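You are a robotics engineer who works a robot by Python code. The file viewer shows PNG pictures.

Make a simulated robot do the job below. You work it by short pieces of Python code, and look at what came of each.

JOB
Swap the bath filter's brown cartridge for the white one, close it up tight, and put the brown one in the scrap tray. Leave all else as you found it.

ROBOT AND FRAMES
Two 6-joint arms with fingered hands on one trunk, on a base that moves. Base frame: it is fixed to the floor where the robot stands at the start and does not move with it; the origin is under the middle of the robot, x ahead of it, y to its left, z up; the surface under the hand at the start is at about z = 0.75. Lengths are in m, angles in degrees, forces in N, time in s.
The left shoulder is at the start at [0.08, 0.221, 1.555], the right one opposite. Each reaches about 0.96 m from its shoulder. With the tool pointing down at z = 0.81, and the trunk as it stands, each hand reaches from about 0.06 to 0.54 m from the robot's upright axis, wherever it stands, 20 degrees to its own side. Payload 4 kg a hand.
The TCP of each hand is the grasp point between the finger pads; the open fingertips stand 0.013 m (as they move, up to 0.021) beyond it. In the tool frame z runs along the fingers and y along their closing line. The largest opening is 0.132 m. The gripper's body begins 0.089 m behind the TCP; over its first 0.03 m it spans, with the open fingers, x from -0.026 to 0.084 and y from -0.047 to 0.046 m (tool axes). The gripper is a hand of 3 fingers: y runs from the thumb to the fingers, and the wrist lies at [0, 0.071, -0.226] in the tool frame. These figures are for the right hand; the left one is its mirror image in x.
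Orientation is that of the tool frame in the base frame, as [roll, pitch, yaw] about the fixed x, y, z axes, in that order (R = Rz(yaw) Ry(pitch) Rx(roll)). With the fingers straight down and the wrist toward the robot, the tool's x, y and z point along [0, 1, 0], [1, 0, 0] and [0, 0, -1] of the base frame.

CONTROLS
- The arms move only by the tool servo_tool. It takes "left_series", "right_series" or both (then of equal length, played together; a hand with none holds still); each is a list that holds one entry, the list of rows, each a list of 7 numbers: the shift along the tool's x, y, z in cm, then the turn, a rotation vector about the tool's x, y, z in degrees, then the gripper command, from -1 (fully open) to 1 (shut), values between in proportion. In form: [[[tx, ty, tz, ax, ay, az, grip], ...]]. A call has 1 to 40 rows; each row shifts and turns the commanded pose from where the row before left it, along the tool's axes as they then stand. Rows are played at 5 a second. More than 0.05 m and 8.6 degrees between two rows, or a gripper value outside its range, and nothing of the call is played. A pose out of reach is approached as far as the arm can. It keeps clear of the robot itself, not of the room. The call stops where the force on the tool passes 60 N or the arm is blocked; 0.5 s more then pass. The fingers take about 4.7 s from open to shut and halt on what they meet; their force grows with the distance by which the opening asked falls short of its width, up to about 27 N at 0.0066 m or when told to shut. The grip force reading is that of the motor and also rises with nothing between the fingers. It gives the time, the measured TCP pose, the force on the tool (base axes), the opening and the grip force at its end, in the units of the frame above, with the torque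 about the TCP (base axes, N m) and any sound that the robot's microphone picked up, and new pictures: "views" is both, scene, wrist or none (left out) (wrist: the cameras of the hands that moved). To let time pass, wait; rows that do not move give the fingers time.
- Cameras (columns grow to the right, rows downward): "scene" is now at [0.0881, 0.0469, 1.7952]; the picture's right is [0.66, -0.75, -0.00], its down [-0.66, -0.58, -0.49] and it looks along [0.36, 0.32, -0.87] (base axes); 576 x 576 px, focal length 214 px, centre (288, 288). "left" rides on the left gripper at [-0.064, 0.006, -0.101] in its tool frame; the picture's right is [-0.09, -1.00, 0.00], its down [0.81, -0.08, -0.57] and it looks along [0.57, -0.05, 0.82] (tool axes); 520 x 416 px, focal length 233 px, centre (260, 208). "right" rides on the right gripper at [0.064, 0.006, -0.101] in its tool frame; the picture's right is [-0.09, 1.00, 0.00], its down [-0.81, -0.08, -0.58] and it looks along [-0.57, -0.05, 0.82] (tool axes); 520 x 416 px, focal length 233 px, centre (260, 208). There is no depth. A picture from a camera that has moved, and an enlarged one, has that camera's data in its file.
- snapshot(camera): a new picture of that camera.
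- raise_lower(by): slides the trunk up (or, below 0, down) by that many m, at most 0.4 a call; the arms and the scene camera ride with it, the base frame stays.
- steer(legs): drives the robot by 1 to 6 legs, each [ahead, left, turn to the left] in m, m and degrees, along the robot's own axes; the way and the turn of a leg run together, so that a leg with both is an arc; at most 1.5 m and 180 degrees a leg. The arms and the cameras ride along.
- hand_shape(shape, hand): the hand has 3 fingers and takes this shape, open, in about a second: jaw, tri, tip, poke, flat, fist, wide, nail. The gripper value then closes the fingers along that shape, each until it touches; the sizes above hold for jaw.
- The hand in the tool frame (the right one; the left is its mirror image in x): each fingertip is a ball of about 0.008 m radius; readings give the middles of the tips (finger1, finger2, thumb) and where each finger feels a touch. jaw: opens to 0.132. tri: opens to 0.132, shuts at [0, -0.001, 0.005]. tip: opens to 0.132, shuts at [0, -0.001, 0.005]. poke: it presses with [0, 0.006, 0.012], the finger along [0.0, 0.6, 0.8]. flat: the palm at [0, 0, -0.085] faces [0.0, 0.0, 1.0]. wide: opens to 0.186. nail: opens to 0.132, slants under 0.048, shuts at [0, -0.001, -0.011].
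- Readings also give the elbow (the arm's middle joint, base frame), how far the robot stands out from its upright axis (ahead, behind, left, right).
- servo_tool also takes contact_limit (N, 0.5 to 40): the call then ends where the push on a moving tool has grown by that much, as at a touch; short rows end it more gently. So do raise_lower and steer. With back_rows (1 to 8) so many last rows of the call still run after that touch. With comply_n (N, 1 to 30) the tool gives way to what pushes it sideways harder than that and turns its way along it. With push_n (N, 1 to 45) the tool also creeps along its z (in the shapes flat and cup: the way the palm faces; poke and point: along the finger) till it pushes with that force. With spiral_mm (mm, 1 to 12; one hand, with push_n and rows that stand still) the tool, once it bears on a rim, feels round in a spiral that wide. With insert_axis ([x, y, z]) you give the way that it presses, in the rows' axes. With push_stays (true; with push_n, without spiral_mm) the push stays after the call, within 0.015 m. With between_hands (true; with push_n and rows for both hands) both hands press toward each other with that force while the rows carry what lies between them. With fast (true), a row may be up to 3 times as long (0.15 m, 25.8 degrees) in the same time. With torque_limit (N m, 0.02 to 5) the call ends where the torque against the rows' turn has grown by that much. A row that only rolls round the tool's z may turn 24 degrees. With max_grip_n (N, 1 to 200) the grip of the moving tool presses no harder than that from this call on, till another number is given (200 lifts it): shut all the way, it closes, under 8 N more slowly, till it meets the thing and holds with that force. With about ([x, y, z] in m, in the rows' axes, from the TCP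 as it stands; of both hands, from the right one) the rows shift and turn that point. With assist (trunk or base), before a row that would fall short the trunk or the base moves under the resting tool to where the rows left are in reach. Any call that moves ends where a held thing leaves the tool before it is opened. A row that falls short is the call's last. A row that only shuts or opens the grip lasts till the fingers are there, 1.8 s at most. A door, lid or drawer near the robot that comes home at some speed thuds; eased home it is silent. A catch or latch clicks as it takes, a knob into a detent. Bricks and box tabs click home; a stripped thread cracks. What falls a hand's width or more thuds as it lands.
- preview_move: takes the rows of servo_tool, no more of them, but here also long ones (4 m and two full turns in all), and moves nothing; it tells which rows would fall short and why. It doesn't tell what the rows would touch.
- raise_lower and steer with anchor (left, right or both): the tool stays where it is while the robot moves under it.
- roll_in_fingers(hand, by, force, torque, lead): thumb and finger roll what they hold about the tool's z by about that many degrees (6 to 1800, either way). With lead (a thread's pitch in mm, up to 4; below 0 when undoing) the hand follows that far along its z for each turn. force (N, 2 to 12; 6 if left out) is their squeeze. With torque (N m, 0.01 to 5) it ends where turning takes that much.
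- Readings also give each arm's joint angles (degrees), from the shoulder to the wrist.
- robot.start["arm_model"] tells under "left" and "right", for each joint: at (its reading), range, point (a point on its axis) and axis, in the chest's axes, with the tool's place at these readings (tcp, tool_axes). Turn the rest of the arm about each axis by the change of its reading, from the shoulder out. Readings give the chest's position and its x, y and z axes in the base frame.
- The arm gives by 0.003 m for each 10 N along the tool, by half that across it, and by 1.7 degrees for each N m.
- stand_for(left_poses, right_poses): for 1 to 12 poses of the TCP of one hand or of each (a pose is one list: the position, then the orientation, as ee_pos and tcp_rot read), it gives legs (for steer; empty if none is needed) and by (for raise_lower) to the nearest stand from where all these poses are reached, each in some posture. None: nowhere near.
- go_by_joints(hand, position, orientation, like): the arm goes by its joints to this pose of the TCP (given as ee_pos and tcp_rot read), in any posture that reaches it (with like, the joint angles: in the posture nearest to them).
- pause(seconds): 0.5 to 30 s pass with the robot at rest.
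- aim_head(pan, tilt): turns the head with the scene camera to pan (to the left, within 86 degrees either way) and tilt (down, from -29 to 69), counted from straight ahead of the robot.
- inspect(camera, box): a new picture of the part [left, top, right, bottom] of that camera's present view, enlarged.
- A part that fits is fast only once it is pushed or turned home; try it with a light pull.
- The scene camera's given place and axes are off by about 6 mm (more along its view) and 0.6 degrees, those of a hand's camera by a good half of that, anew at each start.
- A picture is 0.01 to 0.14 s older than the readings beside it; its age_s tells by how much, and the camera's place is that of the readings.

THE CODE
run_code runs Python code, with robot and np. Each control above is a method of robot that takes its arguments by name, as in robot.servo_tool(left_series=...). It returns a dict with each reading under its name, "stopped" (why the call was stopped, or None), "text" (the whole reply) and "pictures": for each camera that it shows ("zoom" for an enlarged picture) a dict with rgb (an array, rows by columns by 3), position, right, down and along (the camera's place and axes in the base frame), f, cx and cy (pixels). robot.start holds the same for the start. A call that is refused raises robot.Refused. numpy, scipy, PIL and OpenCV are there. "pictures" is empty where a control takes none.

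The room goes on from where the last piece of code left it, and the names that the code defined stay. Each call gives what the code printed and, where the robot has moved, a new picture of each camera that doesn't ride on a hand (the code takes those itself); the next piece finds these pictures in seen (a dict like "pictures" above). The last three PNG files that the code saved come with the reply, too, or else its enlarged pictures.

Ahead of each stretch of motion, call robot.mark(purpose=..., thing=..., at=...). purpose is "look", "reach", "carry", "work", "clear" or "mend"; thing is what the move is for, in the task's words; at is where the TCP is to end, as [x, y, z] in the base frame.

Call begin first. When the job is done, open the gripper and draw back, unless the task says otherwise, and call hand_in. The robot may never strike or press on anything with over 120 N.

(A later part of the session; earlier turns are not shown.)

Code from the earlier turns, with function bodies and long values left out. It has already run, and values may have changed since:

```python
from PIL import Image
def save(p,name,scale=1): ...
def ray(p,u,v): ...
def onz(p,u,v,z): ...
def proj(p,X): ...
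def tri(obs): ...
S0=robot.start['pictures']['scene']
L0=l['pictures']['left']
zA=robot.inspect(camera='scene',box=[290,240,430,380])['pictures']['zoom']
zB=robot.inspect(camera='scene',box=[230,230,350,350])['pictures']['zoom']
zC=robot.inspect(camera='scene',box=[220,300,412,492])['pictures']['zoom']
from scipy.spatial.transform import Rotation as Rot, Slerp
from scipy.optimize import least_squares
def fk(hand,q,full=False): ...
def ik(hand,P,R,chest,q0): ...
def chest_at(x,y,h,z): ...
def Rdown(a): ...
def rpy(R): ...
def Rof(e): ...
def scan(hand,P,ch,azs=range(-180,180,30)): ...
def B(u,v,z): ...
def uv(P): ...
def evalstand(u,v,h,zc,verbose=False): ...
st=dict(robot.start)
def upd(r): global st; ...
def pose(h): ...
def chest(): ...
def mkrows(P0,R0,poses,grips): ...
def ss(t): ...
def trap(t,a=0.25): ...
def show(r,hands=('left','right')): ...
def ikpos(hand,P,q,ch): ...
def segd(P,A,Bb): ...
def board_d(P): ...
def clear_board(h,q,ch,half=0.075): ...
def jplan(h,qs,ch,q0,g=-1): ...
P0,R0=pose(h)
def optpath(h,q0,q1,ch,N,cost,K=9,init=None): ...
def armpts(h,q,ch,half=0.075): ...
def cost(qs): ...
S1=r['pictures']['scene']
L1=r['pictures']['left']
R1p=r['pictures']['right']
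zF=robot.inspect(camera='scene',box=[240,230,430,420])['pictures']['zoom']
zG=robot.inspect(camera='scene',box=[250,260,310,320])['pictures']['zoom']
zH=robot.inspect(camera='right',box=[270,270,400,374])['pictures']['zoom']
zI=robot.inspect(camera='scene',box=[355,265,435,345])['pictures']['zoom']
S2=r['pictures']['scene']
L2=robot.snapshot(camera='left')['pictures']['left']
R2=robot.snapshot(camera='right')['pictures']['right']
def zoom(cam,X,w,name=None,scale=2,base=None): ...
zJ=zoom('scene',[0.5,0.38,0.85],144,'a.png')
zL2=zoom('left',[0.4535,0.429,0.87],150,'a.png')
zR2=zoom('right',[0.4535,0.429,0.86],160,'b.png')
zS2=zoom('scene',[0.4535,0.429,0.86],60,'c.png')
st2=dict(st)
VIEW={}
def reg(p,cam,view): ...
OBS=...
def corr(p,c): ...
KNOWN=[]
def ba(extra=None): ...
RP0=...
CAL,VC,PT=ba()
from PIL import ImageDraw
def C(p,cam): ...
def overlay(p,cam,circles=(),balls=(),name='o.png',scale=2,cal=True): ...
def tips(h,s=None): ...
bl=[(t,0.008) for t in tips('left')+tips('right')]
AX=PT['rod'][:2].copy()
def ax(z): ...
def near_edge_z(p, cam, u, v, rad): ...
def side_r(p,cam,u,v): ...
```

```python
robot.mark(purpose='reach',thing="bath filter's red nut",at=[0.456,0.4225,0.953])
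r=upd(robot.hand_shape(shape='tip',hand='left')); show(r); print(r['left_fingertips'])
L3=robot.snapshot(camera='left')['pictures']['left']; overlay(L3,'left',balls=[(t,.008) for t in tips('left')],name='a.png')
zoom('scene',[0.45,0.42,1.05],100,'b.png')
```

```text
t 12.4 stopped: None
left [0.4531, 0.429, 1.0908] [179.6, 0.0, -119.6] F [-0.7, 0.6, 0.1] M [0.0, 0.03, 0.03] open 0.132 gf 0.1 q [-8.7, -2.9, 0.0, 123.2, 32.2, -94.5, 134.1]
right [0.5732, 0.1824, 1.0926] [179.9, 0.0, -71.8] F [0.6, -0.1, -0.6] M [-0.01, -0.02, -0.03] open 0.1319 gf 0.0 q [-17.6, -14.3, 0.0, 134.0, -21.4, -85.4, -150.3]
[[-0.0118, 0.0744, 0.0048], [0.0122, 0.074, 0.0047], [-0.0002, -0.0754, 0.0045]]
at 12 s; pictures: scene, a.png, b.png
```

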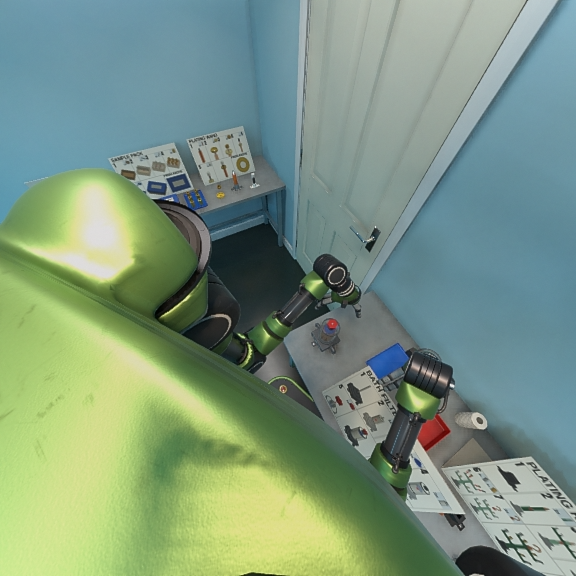

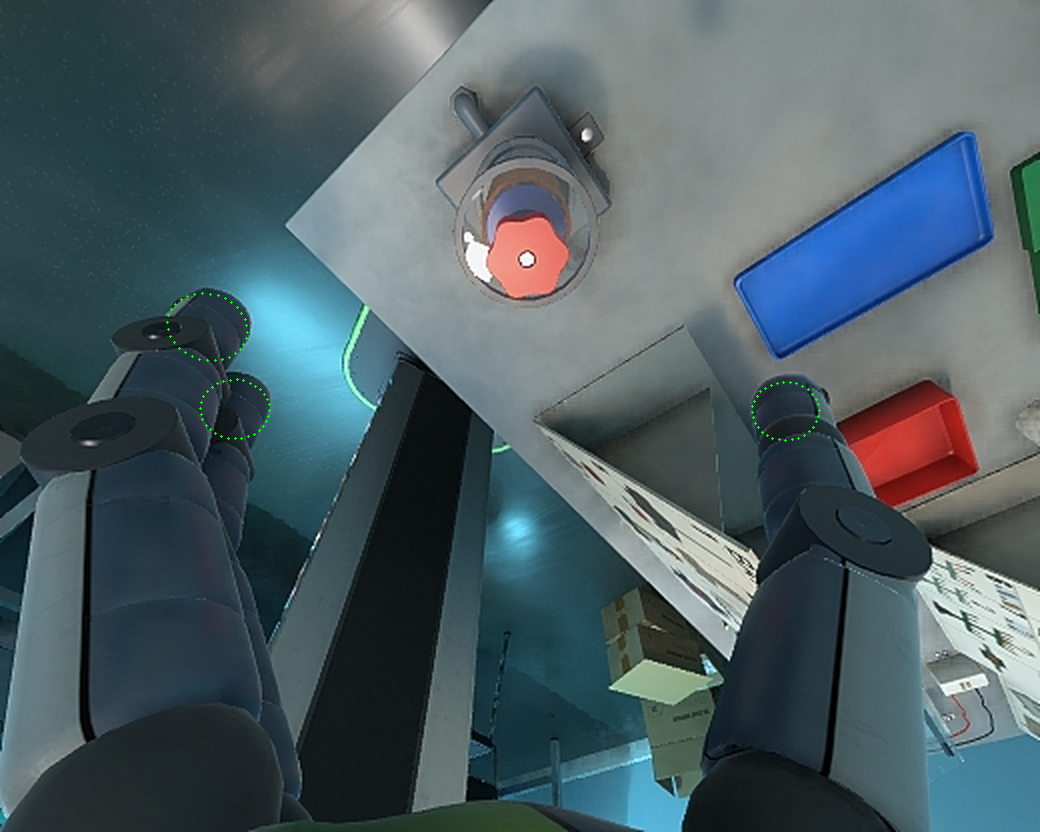

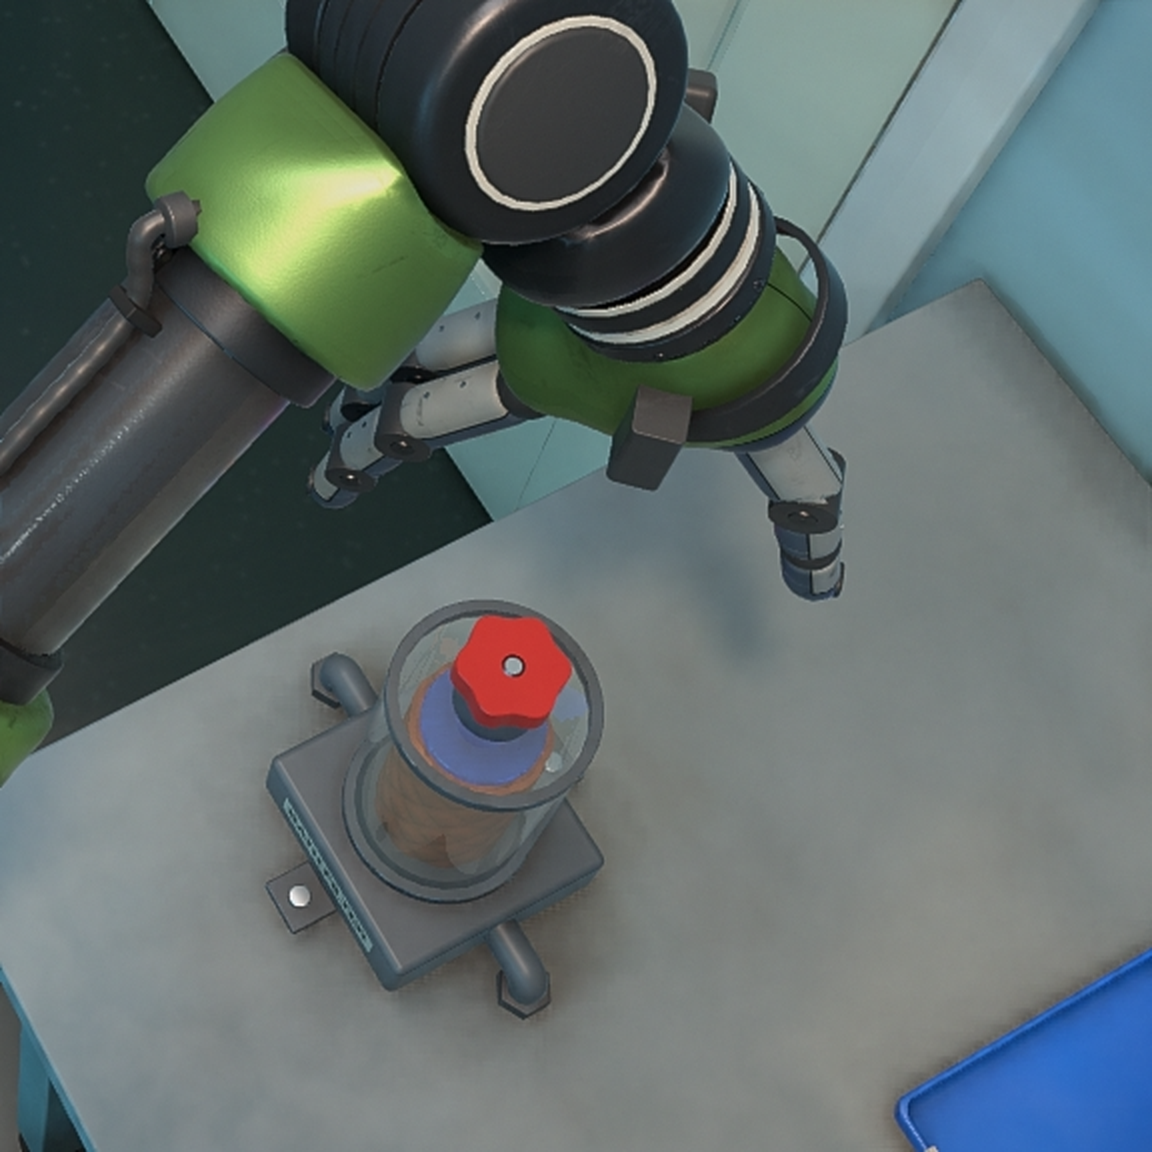

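```python
def camR(p): return np.c_[p['right'],p['down'],p['along']]
MO={'left':[],'right':[]}
def addm(h,p,pos,rot):
    R=Rof(rot); MO[h].append((R.T@(np.array(p['position'])-np.array(pos)),R.T@camR(p)))
addm('left',L0,robot.start['left_ee_pos'],robot.start['left_tcp_rot']); addm('right',RP0,robot.start['right_ee_pos'],robot.start['right_tcp_rot'])
addm('left',L1,[0.4405, 0.1075, 1.0909],[179.7, -0.1, -154.8]); addm('right',R1p,[0.3975, -0.1631, 1.0919],[179.9, 0.4, -107.0])
addm('left',L2,st2['left_ee_pos'],st2['left_tcp_rot']); addm('right',R2,st2['right_ee_pos'],st2['right_tcp_rot'])
rr=robot.snapshot(camera='right'); print(rr.keys()); R3=rr['pictures']['right']
addm('left',L3,st['left_ee_pos'],st['left_tcp_rot']); addm('right',R3,st['right_ee_pos'],st['right_tcp_rot'])
for h in MO:
    for t,R in MO[h]: print(h,t,Rot.from_matrix(R).as_rotvec(degrees=True))
print(L2['position'],L3['position'],L2['along'],L3['along'],R2['position'],R3['position'])
```

```text
dict_keys(['stopped', 'text', 'taken', 'pictures'])
left [-0.0645  0.006  -0.1007] [-26.5404  29.2639 -92.0545]
left [-0.0642  0.007  -0.1003] [-26.3368  29.037  -92.053 ]
left [-0.0658  0.0078 -0.0996] [-26.5757  29.1633 -92.0278]
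left [-0.0664  0.0057 -0.1012] [-26.5004  29.247  -91.9399]
right [ 0.064   0.0049 -0.1018] [-26.5219 -29.0977  92.0961]
right [ 0.0636  0.0083 -0.1013] [-26.3165 -29.144   92.1195]
right [ 0.0632  0.0062 -0.1014] [-26.4986 -29.1837  91.9903]
right [ 0.0633  0.0066 -0.0998] [-26.6394 -29.1773  91.9898]
[0.4803 0.4881 1.191 ] [0.4815 0.4892 1.192 ] [-0.2398 -0.5218 -0.8187] [-0.2408 -0.5231 -0.8176] [0.5867 0.12   1.1943] [0.5869 0.1203 1.1924]
at 12 s; pictures: none, as the robot has not moved
```

```python
MOUNT={h:(np.array([-0.0642 if h=='left' else 0.0642,0.0064,-0.1008]),Rot.from_matrix(np.array([m[1] for m in MO[h]])).mean().as_matrix()) for h in MO}
def campose(h,p):
    t,Rm=MOUNT[h]; R=Rot.from_matrix(camR(p)@Rm.T).as_matrix(); return np.array(p['position'])-R@t,R
def blend(a,b,w):
    return a[0]+(b[0]-a[0])*w, a[1]@Rot.from_rotvec(w*Rot.from_matrix(a[1].T@b[1]).as_rotvec()).as_matrix()
PIC={}
def meas(h):
    PIC[h]=robot.snapshot(camera=h)['pictures'][h]; return blend(pose(h),campose(h,PIC[h]),0.5)
def pz(s,h): return np.array(s[h+'_ee_pos'],float),Rof(s[h+'_tcp_rot'])
CMD={'left':blend(blend(pz(st2,'left'),campose('left',L2),.5),meas('left'),.5),'right':blend(blend(pz(st2,'right'),campose('right',R2),.5),meas('right'),.5)}
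GR={'left':-1.,'right':-1.}
def g_of(w): return 1-w/0.066
def az(R): return float(np.degrees(np.arctan2(R[1,1],R[0,1])))
def tilt(R): return np.degrees(R[:2,2]).round(2)
def run(paths,w=0.35,quiet=False,**kw):
    # paths: {hand:(poses,grips)}
    ser={h+'_series':[mkrows(*CMD[h],ps,g)] for h,(ps,g) in paths.items()}
    r=upd(robot.servo_tool(**ser,**kw))
    if not quiet or r['stopped']: show(r,list(paths))
    for h,(ps,g) in paths.items():
        m=meas(h); free=(r['stopped'] is None and not any(k in kw for k in ('push_n','comply_n')))
        if not quiet: print('  meas',m[0],'az',round(az(m[1]),1),'tilt',tilt(m[1]),'err mm',((m[0]-ps[-1][0])*1000).round(1),'tips',r[h+'_fingertips'])
        CMD[h]=blend(ps[-1],m,w) if free else m; GR[h]=g if np.isscalar(g) else g[-1]
    return r
def prev(paths):
    print(robot.preview_move(**{h+'_series':[mkrows(*CMD[h],ps,g)] for h,(ps,g) in paths.items()})['text'].split('\n')[:len(paths)])
def line(a,b,n,prof=trap): return [blend(a,b,prof((i+1)/n)) for i in range(n)]
lin=lambda t:t
ps=line(CMD['left'],(ax(0.961),Rdown(132.5)),14)
prev({'left':(ps,g_of(0.056))})
r=run({'left':(ps,list(np.linspace(-1,g_of(0.056),15)[1:]))})
zL4=zoom('left',ax(0.95),240,base=PIC['left']); overlay(zL4,'left',circles=[(ax(0.9545),0.0042),(ax(0.9545),0.021)],name='a.png')
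zR4=zoom('right',ax(0.95),100); overlay(zR4,'right',circles=[(ax(0.9545),0.021)],name='b.png')
zS4=zoom('scene',ax(0.95),60,'c.png')
```

```text
['every row is in reach']
t 15.9 stopped: None
left [0.4552, 0.4205, 0.9616] [179.9, -0.4, -137.2] F [1.0, -0.8, -0.3] M [-0.01, 0.02, 0.01] open 0.0551 gf 0.0 q [-8.3, -4.5, 0.0, 102.4, 38.4, -86.3, 107.4]
   left joints allow a turn about the tool's z of : [40.0, -50.0]
  meas [0.4561 0.4211 0.9607] az 132.8 tilt [-0.31 -0.19] err mm [ 0.2 -1.5 -0.3] tips [[-0.0118, 0.035, 0.0051], [0.012, 0.0349, 0.0051], [0.0003, -0.0362, 0.0043]]
at 16 s; pictures: scene, a.png, b.png, c.png
```

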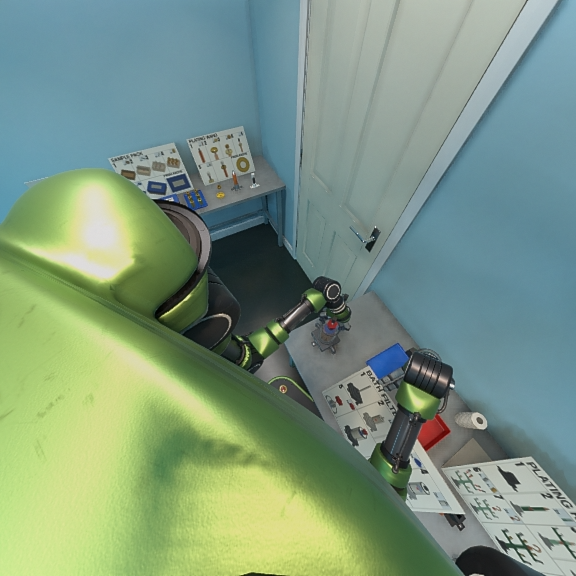

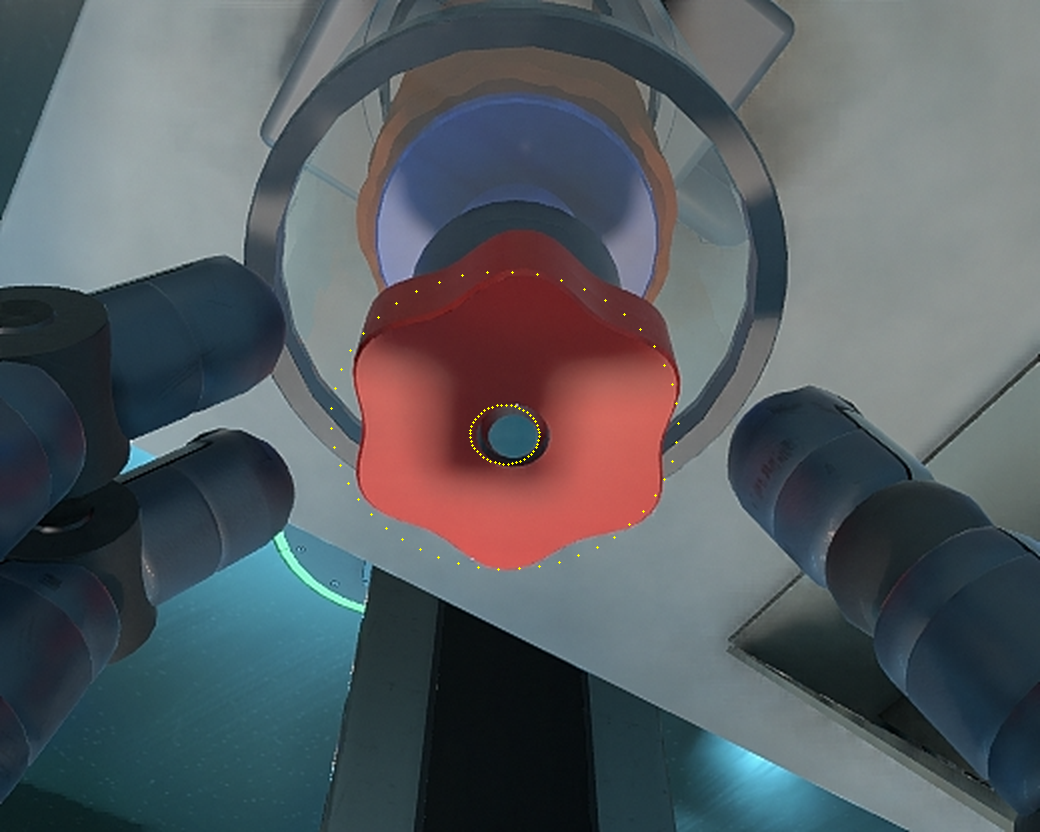

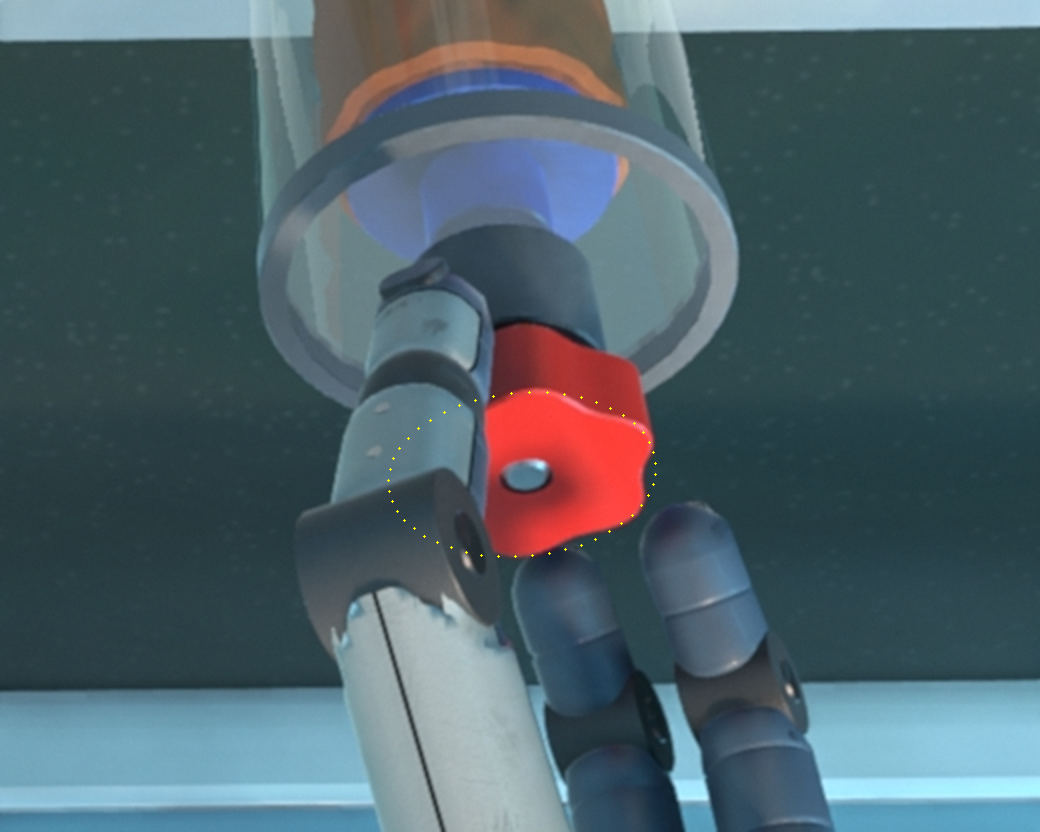

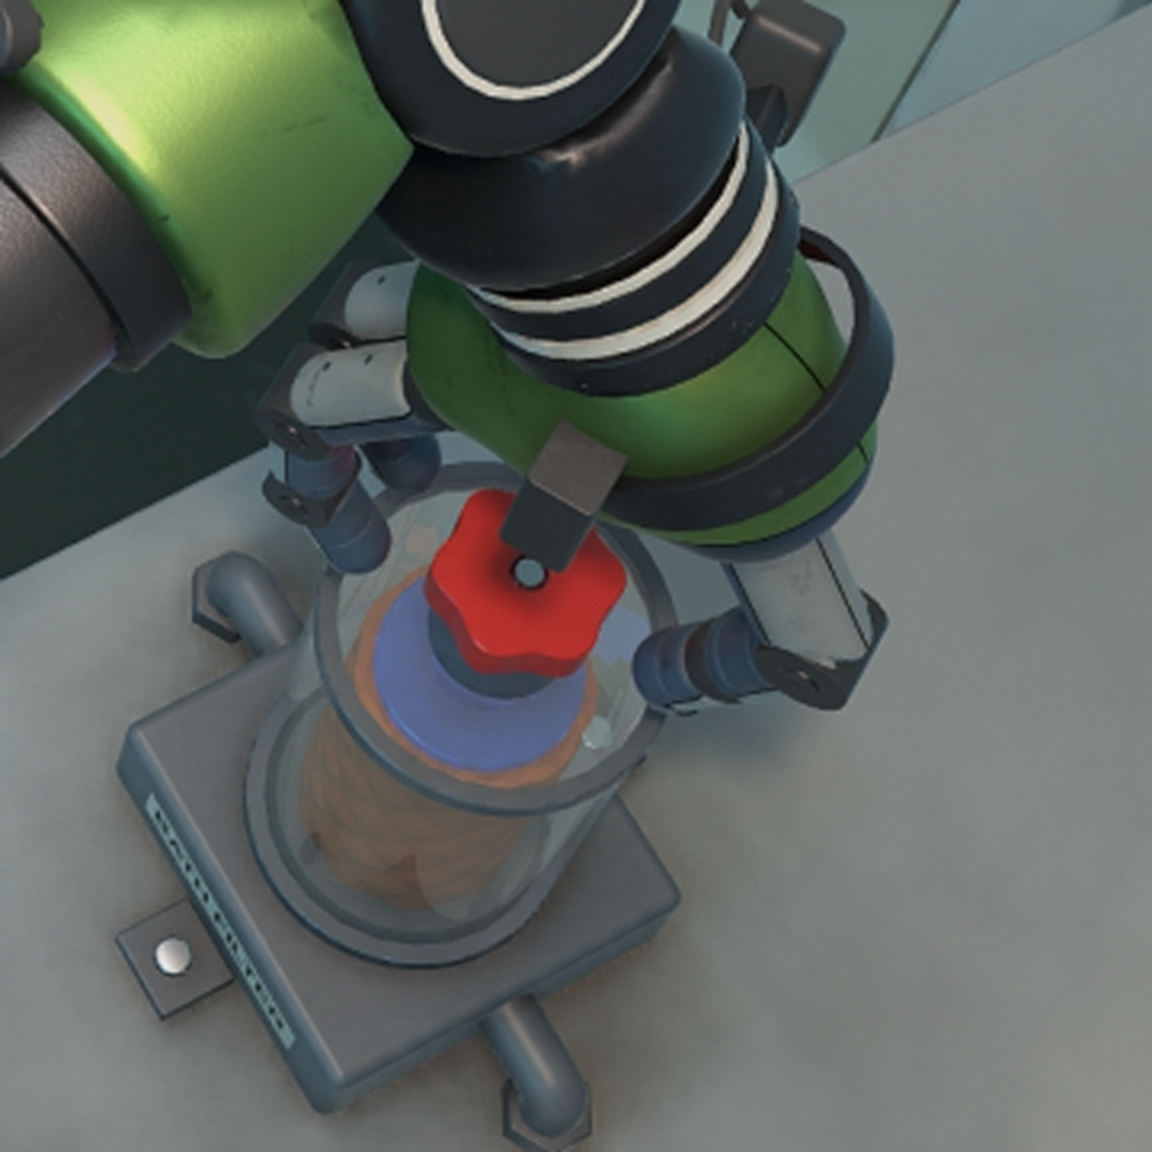

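```python
def TC(p,h):
    t,Rm=MOUNT[h]; return corr({**p,'position':t,'right':Rm[:,0],'down':Rm[:,1],'along':Rm[:,2]},CAL[h])
reg(zL4,'left','l4'); reg(zR4,'right','r4'); reg(zS4,'scene','s4')
OBS['rod']+=[(zL4,513,437),(zR4,526,474),(zS4,530,573)]
OBS['hole']=[(zL4,514,436),(zR4,526,476),(zS4,530,572),(zL2,539.5,575.5),(zH,482,771),(zG,538,336),(zS2,626,475)]
OBS['redFL']=OBS['redFL'][:2]; OBS['blueFL']=OBS['blueFL'][1:]; OBS['brdBR']=OBS['brdBR'][1:3]
CAL,VC,PT=ba()
for c in CAL: print(c,CAL[c][:3]*1000,np.degrees(CAL[c][3:]))
for n in ('rod','hole','boltF','bFL','white','redFL'): print(n,PT[n])
print(VC['l4'])
print('nut in tool',onz(TC(zL4,'left'),514/2,436/2,0.961-PT['hole'][2]))
for u,v in [(525,268),(678,372),(655,517),(506,570),(366,505),(360,355)]:
    w=onz(TC(zL4,'left'),u/2,v/2,0.961-PT['hole'][2])-onz(TC(zL4,'left'),514/2,436/2,0.961-PT['hole'][2]); print(np.linalg.norm(w).round(4),np.degrees(np.arctan2(w[1],w[0])).round(1))
print(CMD['left'][0])
```

```text
res brdBL r1 [-0.2  1.6]
scene [ 6.3041 -1.1891 -7.4505] [ 0.1045  0.1279 -0.1296]
left [0.6893 1.9168 0.3059] [0.0692 0.2034 0.2543]
right [ 1.9021 -2.0773 -0.5542] [ 0.0204 -0.141   0.0159]
rod [0.4555 0.4224 0.9579]
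hole [0.4556 0.4225 0.9581]
boltF [0.3933 0.407  0.7565]
bFL [0.246  0.4822 0.7494]
white [ 0.9066 -0.0408  0.8451]
redFL [0.7732 0.0664 0.7975]
[-0.0005  0.0001  0.     -0.0003 -0.0008 -0.0001]
nut in tool [0.0008 0.0008 0.0029]
0.0214 178.4
0.021 -119.5
0.0217 -61.1
0.0208 -1.8
0.0214 56.5
0.0207 116.6
[0.4559 0.422  0.9609]
at 16 s; pictures: none, as the robot has not moved
```

```python
def wt(ps,t): return ps[0]+ps[1]@np.array(t)
ft=st['left_fingertips']; cp=campose('left',zL4)
KNOWN=[(zL4,222,314,wt(cp,ft[0]),2.5),(zL4,238,484,wt(cp,ft[1]),2.5),(zL4,790,445,wt(cp,ft[2]),2.5),
(zR4,563,597,wt(CMD['left'],ft[0]),3),(zR4,688,549,wt(CMD['left'],ft[1]),3),
(zS4,408,458,wt(CMD['left'],ft[0]),4),(zS4,357,540,wt(CMD['left'],ft[1]),4),(zS4,666,672,wt(CMD['left'],ft[2]),4)]
fr=st['right_fingertips']; cp=campose('right',R2)
KNOWN+=[(R2,808,331,wt(cp,fr[0]),1.5),(R2,786,410,wt(cp,fr[1]),1.5),(R2,246,417,wt(cp,fr[2]),1.5)]
fl=st2['left_fingertips']; cp=campose('left',L2)
KNOWN+=[(L2,210,324,wt(cp,fl[0]),1.5),(L2,235,405,wt(cp,fl[1]),1.5),(L2,788,408,wt(cp,fl[2]),1.5)]
CAL,VC,PT=ba()
for c in CAL: print(c,CAL[c][:3]*1000,np.degrees(CAL[c][3:]))
for n in ('rod','hole','boltF','bFL','white','redFL'): print(n,PT[n])
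print('nut in tool',onz(TC(zL4,'left'),514/2,436/2,0.961-PT['hole'][2]))
```

```text
res brdBL r1 [-0.2  1.6]
  known l4 [-2.1  0.9]
  known l4 [-1.6  1.7]
  known l4 [7.1 4.5]
  known r4 [-5.7 -0.7]
  known r4 [-1.7  1.9]
  known s4 [-0.3 -2.4]
  known s4 [-1.1 -0.7]
  known s4 [ 3.6 -0.9]
  known r2 [ 2.6 -0.7]
  known r2 [-0.6 -0.6]
  known r2 [-0.3  1.3]
  known l2 [ 0.8 -3.4]
  known l2 [ 1.7 -2.4]
  known l2 [-0.2 -3. ]
scene [ 6.8739 -2.6399 -8.5591] [ 0.1133  0.1566 -0.0301]
left [ 1.7793  1.2892 -0.1769] [0.0787 0.0877 0.3141]
right [ 1.3155 -2.323  -1.6424] [ 0.0102 -0.2259  0.1239]
rod [0.4566 0.4226 0.9582]
hole [0.4567 0.4227 0.9584]
boltF [0.3942 0.4074 0.7564]
bFL [0.2469 0.483  0.7494]
white [ 0.9071 -0.0419  0.8451]
redFL [0.776  0.0657 0.7941]
nut in tool [-0.0002  0.0001  0.0026]
at 16 s; pictures: none, as the robot has not moved
```

```python
AX=np.array([0.4562,0.4224])
ps=line(CMD['left'],(np.r_[CMD['left'][0][:2],0.9563],Rdown(132.5)),2,lin); ps+= [ps[-1]]*3
r=run({'left':(ps,[g_of(.05),g_of(.045),g_of(0.02),g_of(0.02),g_of(0.02)])})
print(r['text'])
zL5=zoom('left',ax(0.953),240,'a.png',base=PIC['left']); zR5=zoom('right',ax(0.95),100,'b.png')
```

```text
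t 18.0 stopped: None
left [0.4554, 0.4204, 0.9559] [-180.0, 0.0, -137.7] F [-0.7, -1.8, -0.4] M [0.08, 0.05, -0.05] open 0.0349 gf 26.7 q [-8.3, -4.7, 0.0, 101.7, 38.4, -85.6, 106.3]
   left_mean force : [-0.07, -1.13, -0.04]
   left_touch : [[-0.0103, 0.0194, 0.0047], [0.0091, 0.0178, 0.0056], [-0.0007, -0.0213, 0.0027]]
   right_mean force : [0.13, 0.01, 0.21]
   left joints allow a turn about the tool's z of : [50.0, -50.0]
  meas [0.4554 0.4212 0.9556] az 132.3 tilt [-0.03  0.07] err mm [-0.5 -0.8 -0.7] tips [[-0.0119, 0.024, 0.0052], [0.0115, 0.0229, 0.0057], [0.0007, -0.025, 0.0032]]
time_s: 18.0
left_ee_pos: [0.4554, 0.4204, 0.9559]
left_tcp_rot: [-180.0, 0.0, -137.7]
left_force: [-0.7, -1.8, -0.4]
left_mean force: [-0.07, -1.13, -0.04]
left_moment: [0.08, 0.05, -0.05]
left_opening: 0.0349
left_gripper_force: 26.7
left_shape: tip
left_fingertips: [[-0.0119, 0.024, 0.0052], [0.0115, 0.0229, 0.0057], [0.0007, -0.025, 0.0032]]
left_touch: [[-0.0103, 0.0194, 0.0047], [0.0091, 0.0178, 0.0056], [-0.0007, -0.0213, 0.0027]]
left_joint angles: [-8.3, -4.7, 0.0, 101.7, 38.4, -85.6, 106.3]
left_elbow: [0.0993, 0.3189, 1.1755]
right_ee_pos: [0.5732, 0.1823, 1.0926]
right_tcp_rot: [179.9, 0.0, -71.8]
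right_force: [-0.8, 0.1, -0.5]
right_mean force: [0.13, 0.01, 0.21]
right_moment: [0.02, 0.01, 0.01]
right_opening: 0.1319
right_gripper_force: 0.0
right_shape: jaw
right_fingertips: [[0.0122, 0.0742, 0.0043], [-0.0118, 0.0732, 0.0052], [0.0, -0.075, 0.0035]]
right_joint angles: [-17.6, -14.3, 0.0, 134.0, -21.4, -85.4, -150.3]
right_elbow: [0.3162, -0.0912, 1.1811]
left joints allow a turn about the tool's z of: [50.0, -50.0]
trunk travel left (down, up): [-0.807, 0.033]
robot x, y, heading: [0.1511, 0.0879, 35.3]
stands out: [0.527, 0.29, 0.302, 0.311]
chest position: [0.1578, 0.0873, 1.5553]
chest axes: [[0.8173, 0.5762, -0.0013], [-0.5762, 0.8173, 0.0001], [0.0011, 0.0006, 1.0]]
head pan, tilt: [41.3, 60.7]
at 18 s; pictures: scene, a.png, b.png
```

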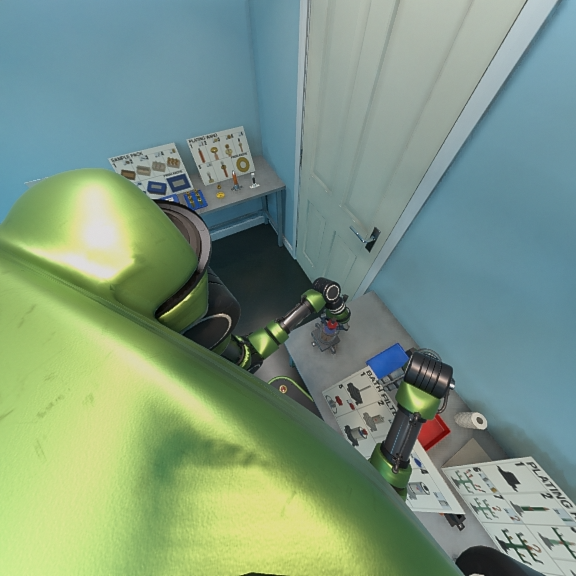

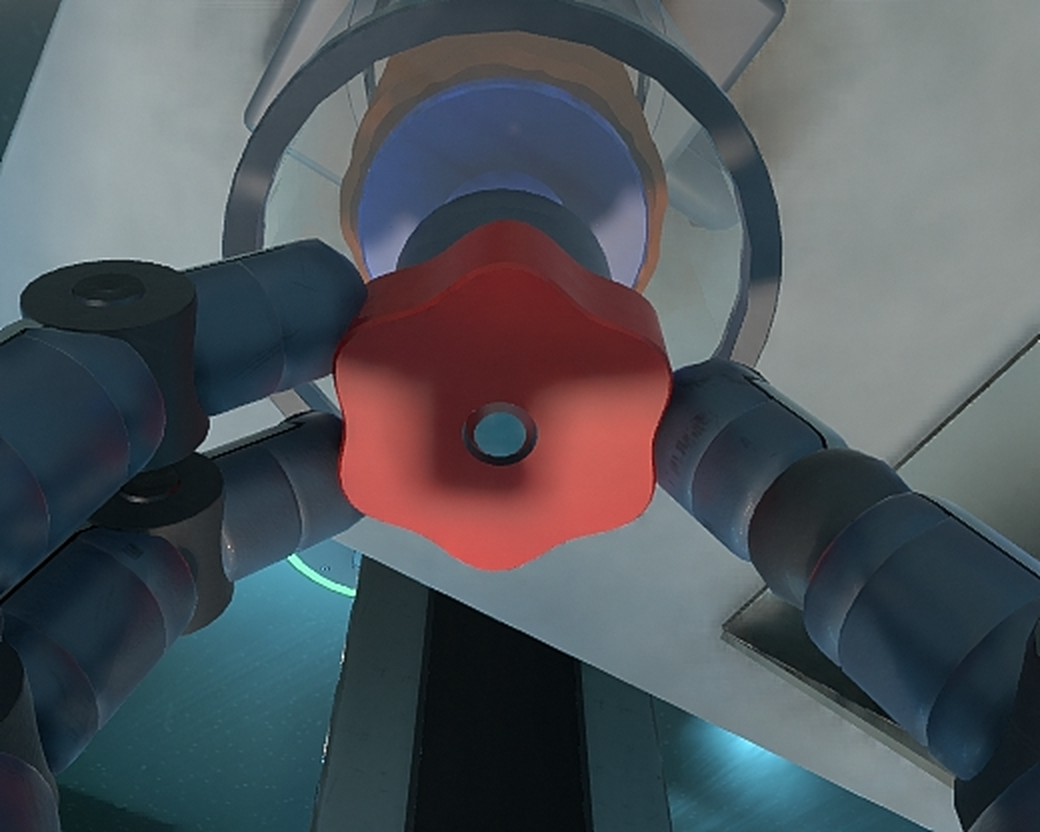

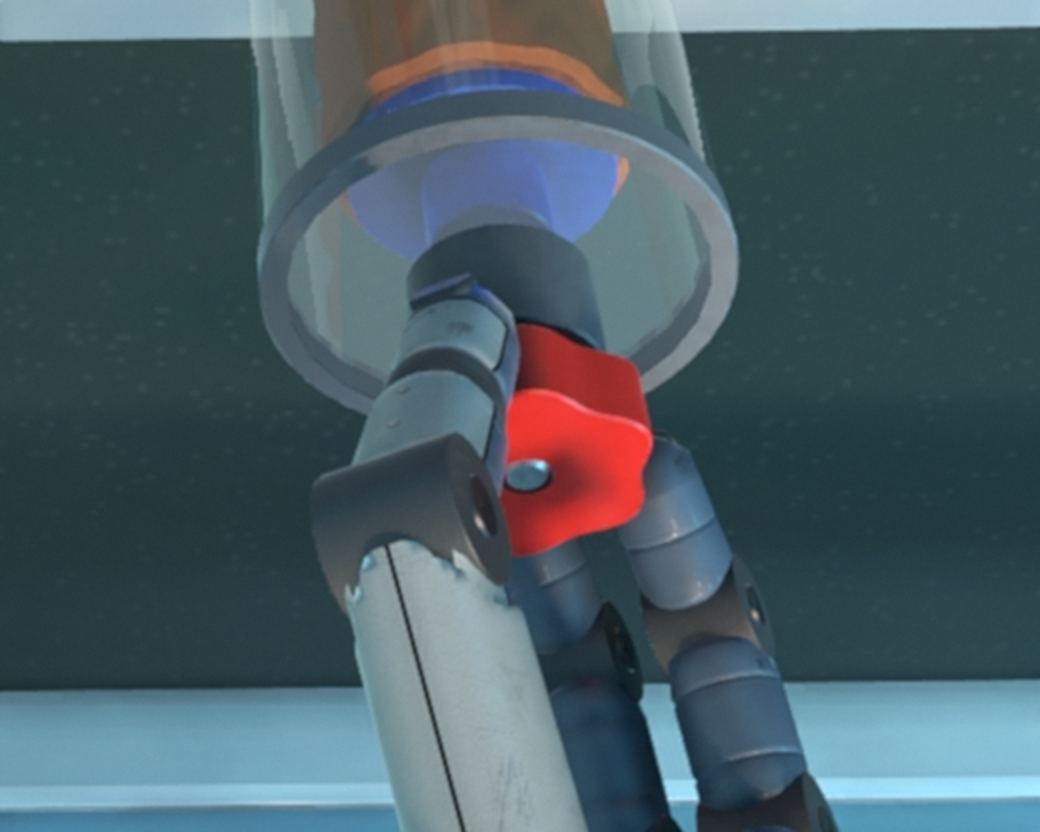

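```python
nc=onz(TC(zL5,'left'),500/2,433/2,-0.0022); print('nut in tool',nc)
def turn(h,deg,n,c=(0,0,0),dz=0,prof=lin,start=None):
    P,R=start or CMD[h]; c=np.array([c[0],c[1],0]); O=P+R@c; out=[]
    for i in range(n):
        s=prof((i+1)/n); Rn=Rot.from_euler('z',deg*s,degrees=True).as_matrix()@R; out.append((O-Rn@c+[0,0,dz*s],Rn))
    return out
robot.mark(purpose='work',thing="bath filter's red nut",at=[0.456,0.422,0.957])
r=run({'left':(turn('left',10,3,nc),GR['left'])},torque_limit=1.5)
if not r['stopped']:
    r=run({'left':(turn('left',35,6,nc,dz=0.0002),GR['left'])},torque_limit=1.5)
zL6=zoom('left',ax(0.953),240,'a.png',base=PIC['left']); zR6=zoom('right',ax(0.95),100,'b.png')
```

```text
nut in tool [ 0.      0.0001 -0.0022]
t 19.0 stopped: None
left [0.4556, 0.4203, 0.9559] [180.0, 0.0, -127.8] F [-0.2, -2.1, -0.7] M [0.07, 0.1, 0.01] open 0.0346 gf 27.1 q [-8.9, -6.3, 0.0, 103.3, 36.1, -79.3, 114.6]
   left_touch : [[-0.0096, 0.0185, 0.0054], [0.0102, 0.0174, 0.0048], [-0.0009, -0.0203, 0.0031]]
   left joints allow a turn about the tool's z of : [60.0, -40.0]
  meas [0.4559 0.4207 0.9552] az 142.1 tilt [-0.02 -0.02] err mm [ 0.2 -1.1 -0.9] tips [[-0.0119, 0.024, 0.0052], [0.0115, 0.0229, 0.0057], [0.0007, -0.025, 0.0032]]
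t 20.9 stopped: None
left [0.4565, 0.4209, 0.9568] [-179.9, -0.1, -92.6] F [-0.1, -3.2, 0.5] M [0.01, 0.15, -0.03] open 0.0347 gf 26.9 q [-14.5, -10.8, 0.0, 107.6, 17.1, -60.0, 153.0]
   left_touch : [[-0.0098, 0.0192, 0.0048], [0.01, 0.018, 0.0055], [-0.0016, -0.0207, 0.0027]]
   left joints allow a turn about the tool's z of : [90.0, -10.0]
  meas [0.4573 0.4212 0.9559] az 177.4 tilt [ 0.15 -0.05] err mm [ 1.4 -0.3 -0. ] tips [[-0.0119, 0.024, 0.0052], [0.0115, 0.0229, 0.0057], [0.0007, -0.025, 0.0032]]
at 21 s; pictures: scene, a.png, b.png
```

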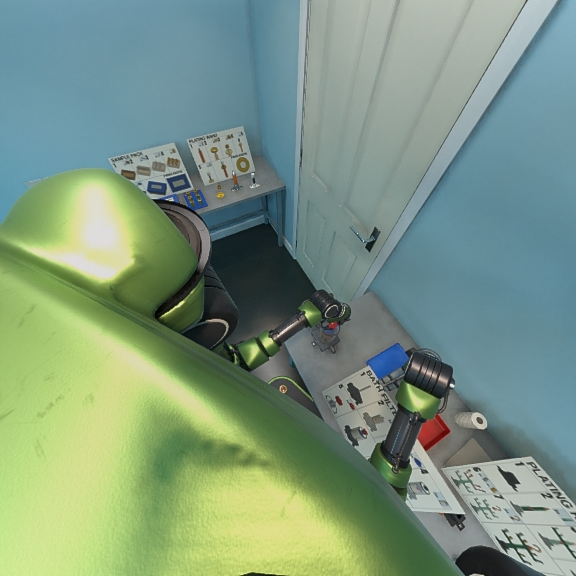

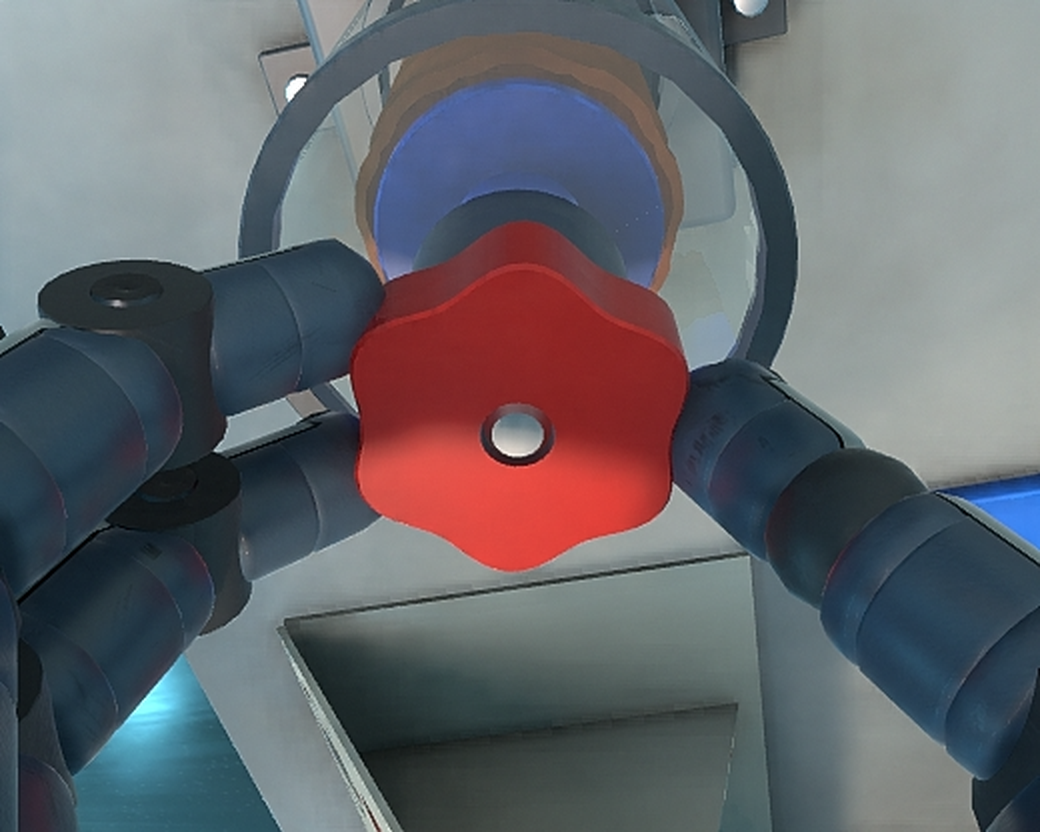

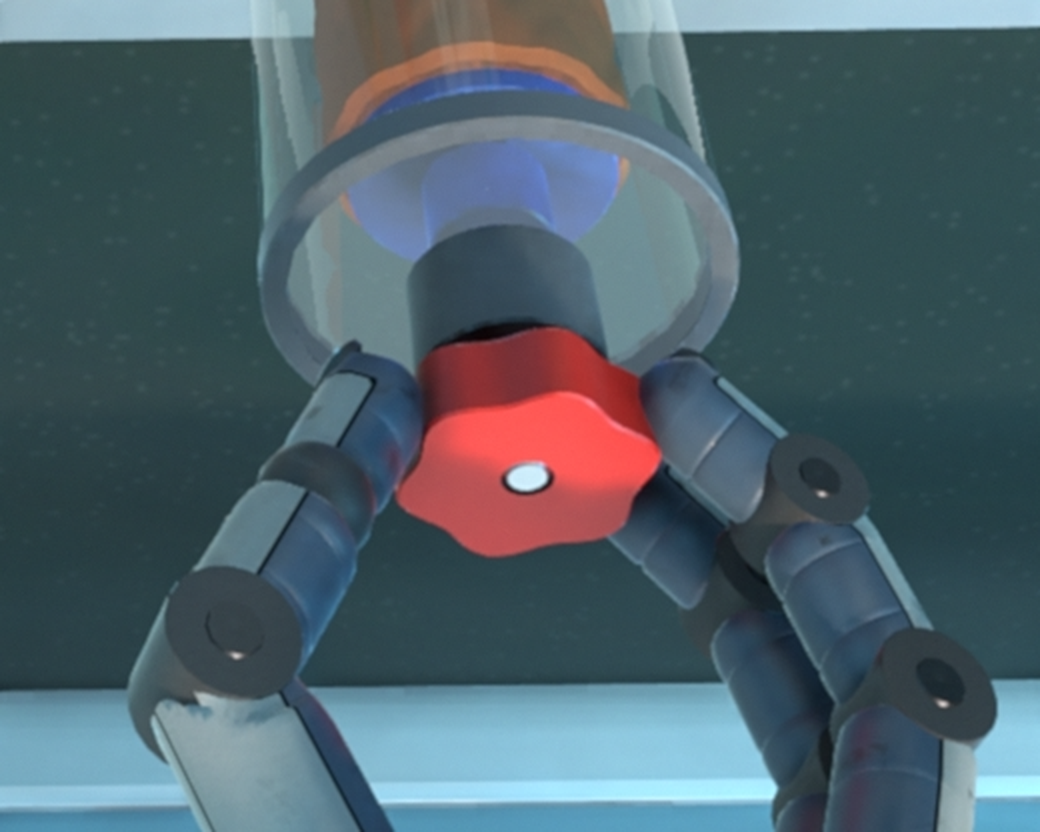

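```python
r=upd(robot.roll_in_fingers(hand='left',by=-180,force=8,lead=-2)); show(r,['left']); print(r['text'][:400]); print(r['left_fingertips'])
m=meas('left'); print(m[0],az(m[1]),tilt(m[1]))
def lz(name='a.png',box=(152,106,392,298),cam='left'):
    z=robot.inspect(camera=cam,box=list(box))['pictures']['zoom']; save(z,name,2); return z
print({k:zL6[k] for k in ('f','cx','cy')})
zL7=lz(); zR7=zoom('right',ax(0.95),100,'b.png')
```

```text
t 55.3 stopped: None
left [0.457, 0.421, 0.9572] [179.8, -0.4, -152.3] F [0.3, -0.2, -0.1] M [0.02, 0.02, -0.02] open 0.0438 gf 0.1 q [-8.2, -1.5, 0.0, 98.7, 40.0, -95.4, 95.3]
   left_mean force : [0.04, 0.37, -0.5]
   right_mean force : [0.09, 0.03, 0.01]
   fingers rolled : -180.0
   strokes : 4
time_s: 55.3
left_ee_pos: [0.457, 0.421, 0.9572]
left_tcp_rot: [179.8, -0.4, -152.3]
left_force: [0.3, -0.2, -0.1]
left_mean force: [0.04, 0.37, -0.5]
left_moment: [0.02, 0.02, -0.02]
left_opening: 0.0438
left_gripper_force: 0.1
left_shape: tip
left_fingertips: [[-0.0124, 0.0308, 0.0059], [0.0122, 0.0305, 0.0051], [0.0, -0.0309, 0.0045]]
left_joint angles: [-8.2, -1.5, 0.0, 98.7, 40.0, -95.4, 95.3
[[-0.0124, 0.0308, 0.0059], [0.0122, 0.0305, 0.0051], [0.0, -0.0309, 0.0045]]
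[0.4574 0.4214 0.9573] 117.62493666753974 [-0.48 -0.04]
{'f': 504.0, 'cx': 266.5, 'cy': 238.3}
at 55 s; pictures: scene, a.png, b.png
```

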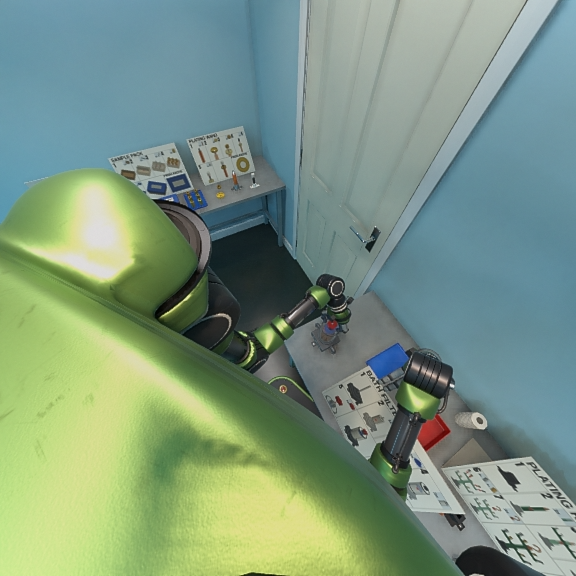

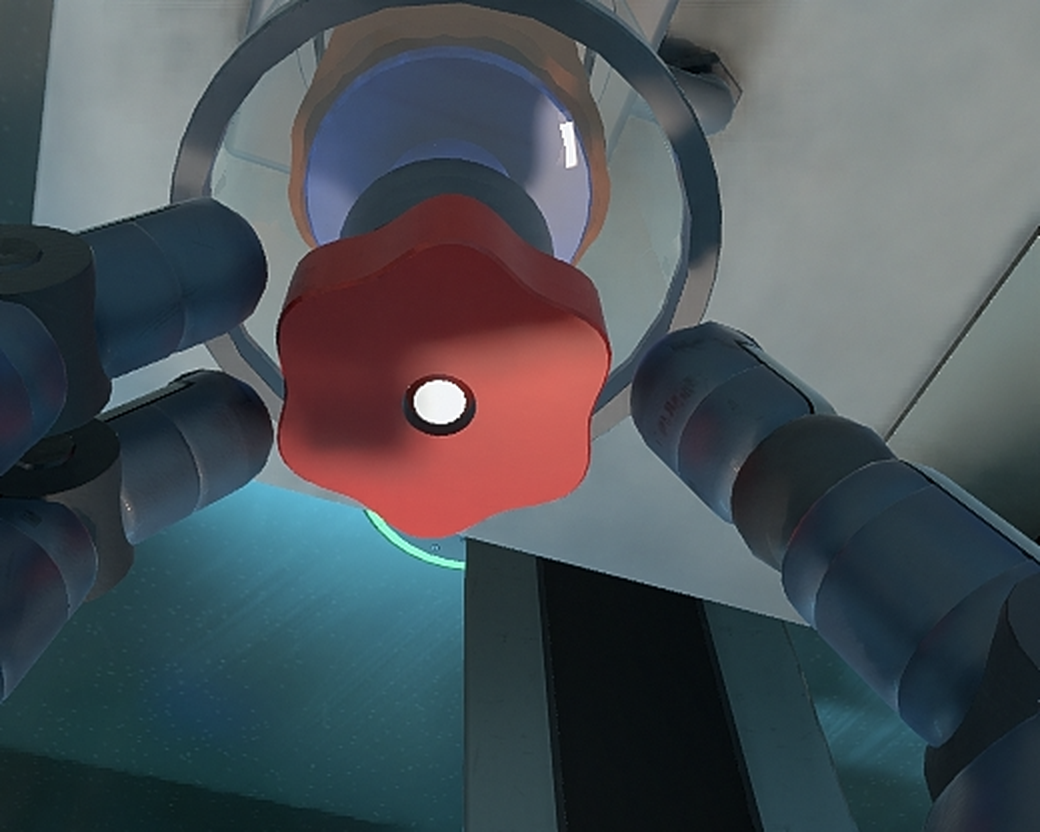

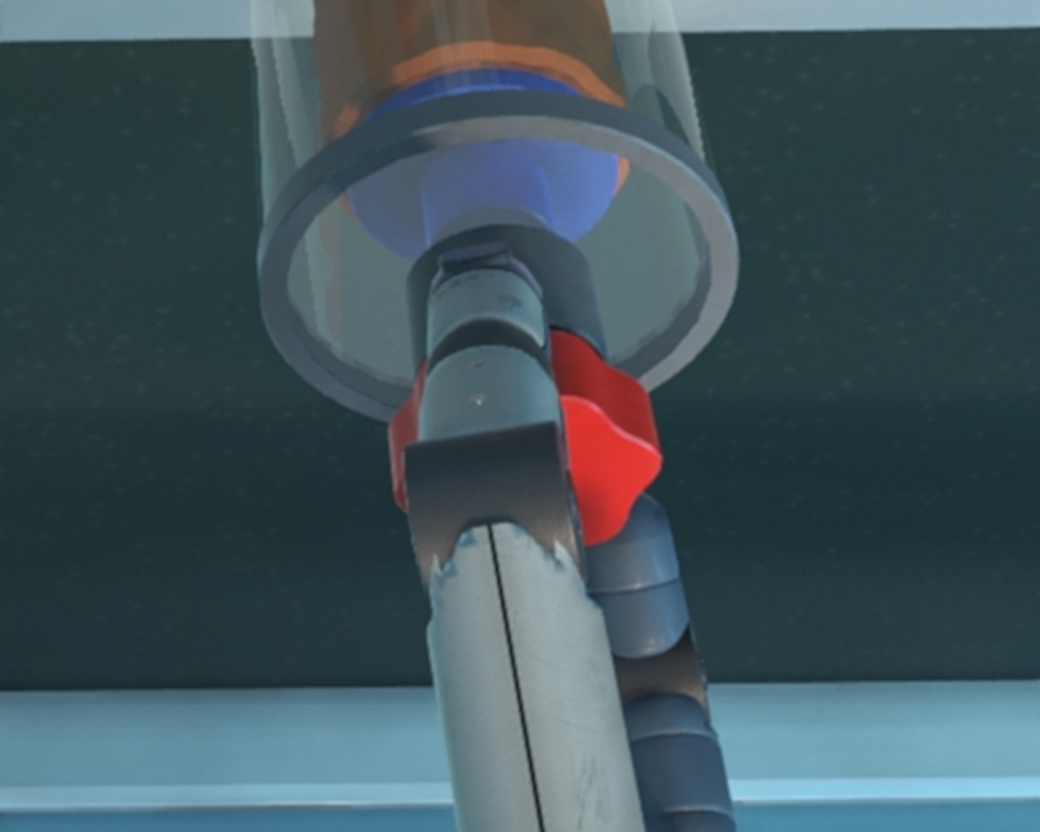

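```python
import cv2
def red(p):
    a=np.asarray(p['rgb']).astype(np.float32); return np.clip((a[...,0]-np.maximum(a[...,1],a[...,2]))/(a[...,0]+20)*3,0,1)
print([(z['f'],z['cx'],z['cy']) for z in (zR5,zR6,zR7)])
a=red(zR6);b=red(zR7)
for x in (282,290,300,310,316):
    ys=np.arange(150,200); print(x,(200-a[150:200,x].sum()).round(2),(200-b[150:200,x].sum()).round(2))
print('px per mm',(proj(C(zR7,'right'),ax(0.951))-proj(C(zR7,'right'),ax(0.950))))
CMD['left']=m; GR['left']=g_of(0.0438)
ch=chest(); q=np.array(st['left_joint angles'])
for dz in (0,0.03):
    c2=(ch[0]+[0,0,dz],ch[1])
    for a_ in (50,60,65,70,80,180,185,190,195):
        qq,e=ik('left',ax(0.96),Rdown(a_),c2,q if a_<150 else [-14,-10,0,107,17,-60,153]); print(dz,a_,qq.round(1),round(e,2))
```

```text
[(1209.6, 72.8, -182.0), (1209.6, 72.8, -182.0), (1209.6, 72.8, -182.0)]
282 164.09 165.2
290 167.8 168.63
300 176.58 178.12
310 183.38 185.4
316 186.51 188.42
px per mm [0.3989 2.6519]
0 50 [ -15.4    6.2    0.    83.2   21.9 -115.    37.4] 6.63
0 60 [ -13.9    5.7    0.    85.6   27.2 -115.    47.4] 5.03
0 65 [ -13.     5.5    0.    86.8   29.6 -115.    52.1] 4.11
0 70 [ -12.1    5.3    0.    88.    31.8 -115.    56.7] 3.12
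0 80 [ -10.1    5.     0.    90.4   35.7 -115.    65.2] 0.96
0 180 [-14.4 -10.3   0.  107.5  15.3 -60.1 156.1] 0.0
0 185 [-15.5 -10.6   0.  107.8  11.1 -58.7 162.9] 0.0
0 190 [-16.6 -10.8   0.  107.9   6.6 -57.8 169.9] 0.0
0 195 [-15.2 -11.    0.  107.9   6.2 -57.2 172. ] 1.36
0.03 50 [ -14.6    8.4    0.    77.2   21.  -115.    35. ] 4.47
0.03 60 [ -13.     7.6    0.    80.2   26.3 -115.    44.6] 2.97
0.03 65 [ -12.1    7.2    0.    81.6   28.7 -115.    49.1] 2.1
0.03 70 [ -11.2    6.8    0.    82.9   30.9 -115.    53.5] 1.16
0.03 80 [  -9.6    5.8    0.    85.3   34.6 -113.    62. ] 0.0
0.03 180 [-14.4 -10.2   0.  102.4  16.2 -55.3 154.5] 0.0
0.03 185 [-15.5 -10.4   0.  102.6  11.7 -53.8 161.7] 0.0
0.03 190 [-16.6 -10.6   0.  102.8   7.  -52.8 169.2] 0.0
0.03 195 [-15.5 -10.8   0.  102.8   6.1 -52.2 172. ] 1.2
at 55 s; pictures: none, as the robot has not moved
```

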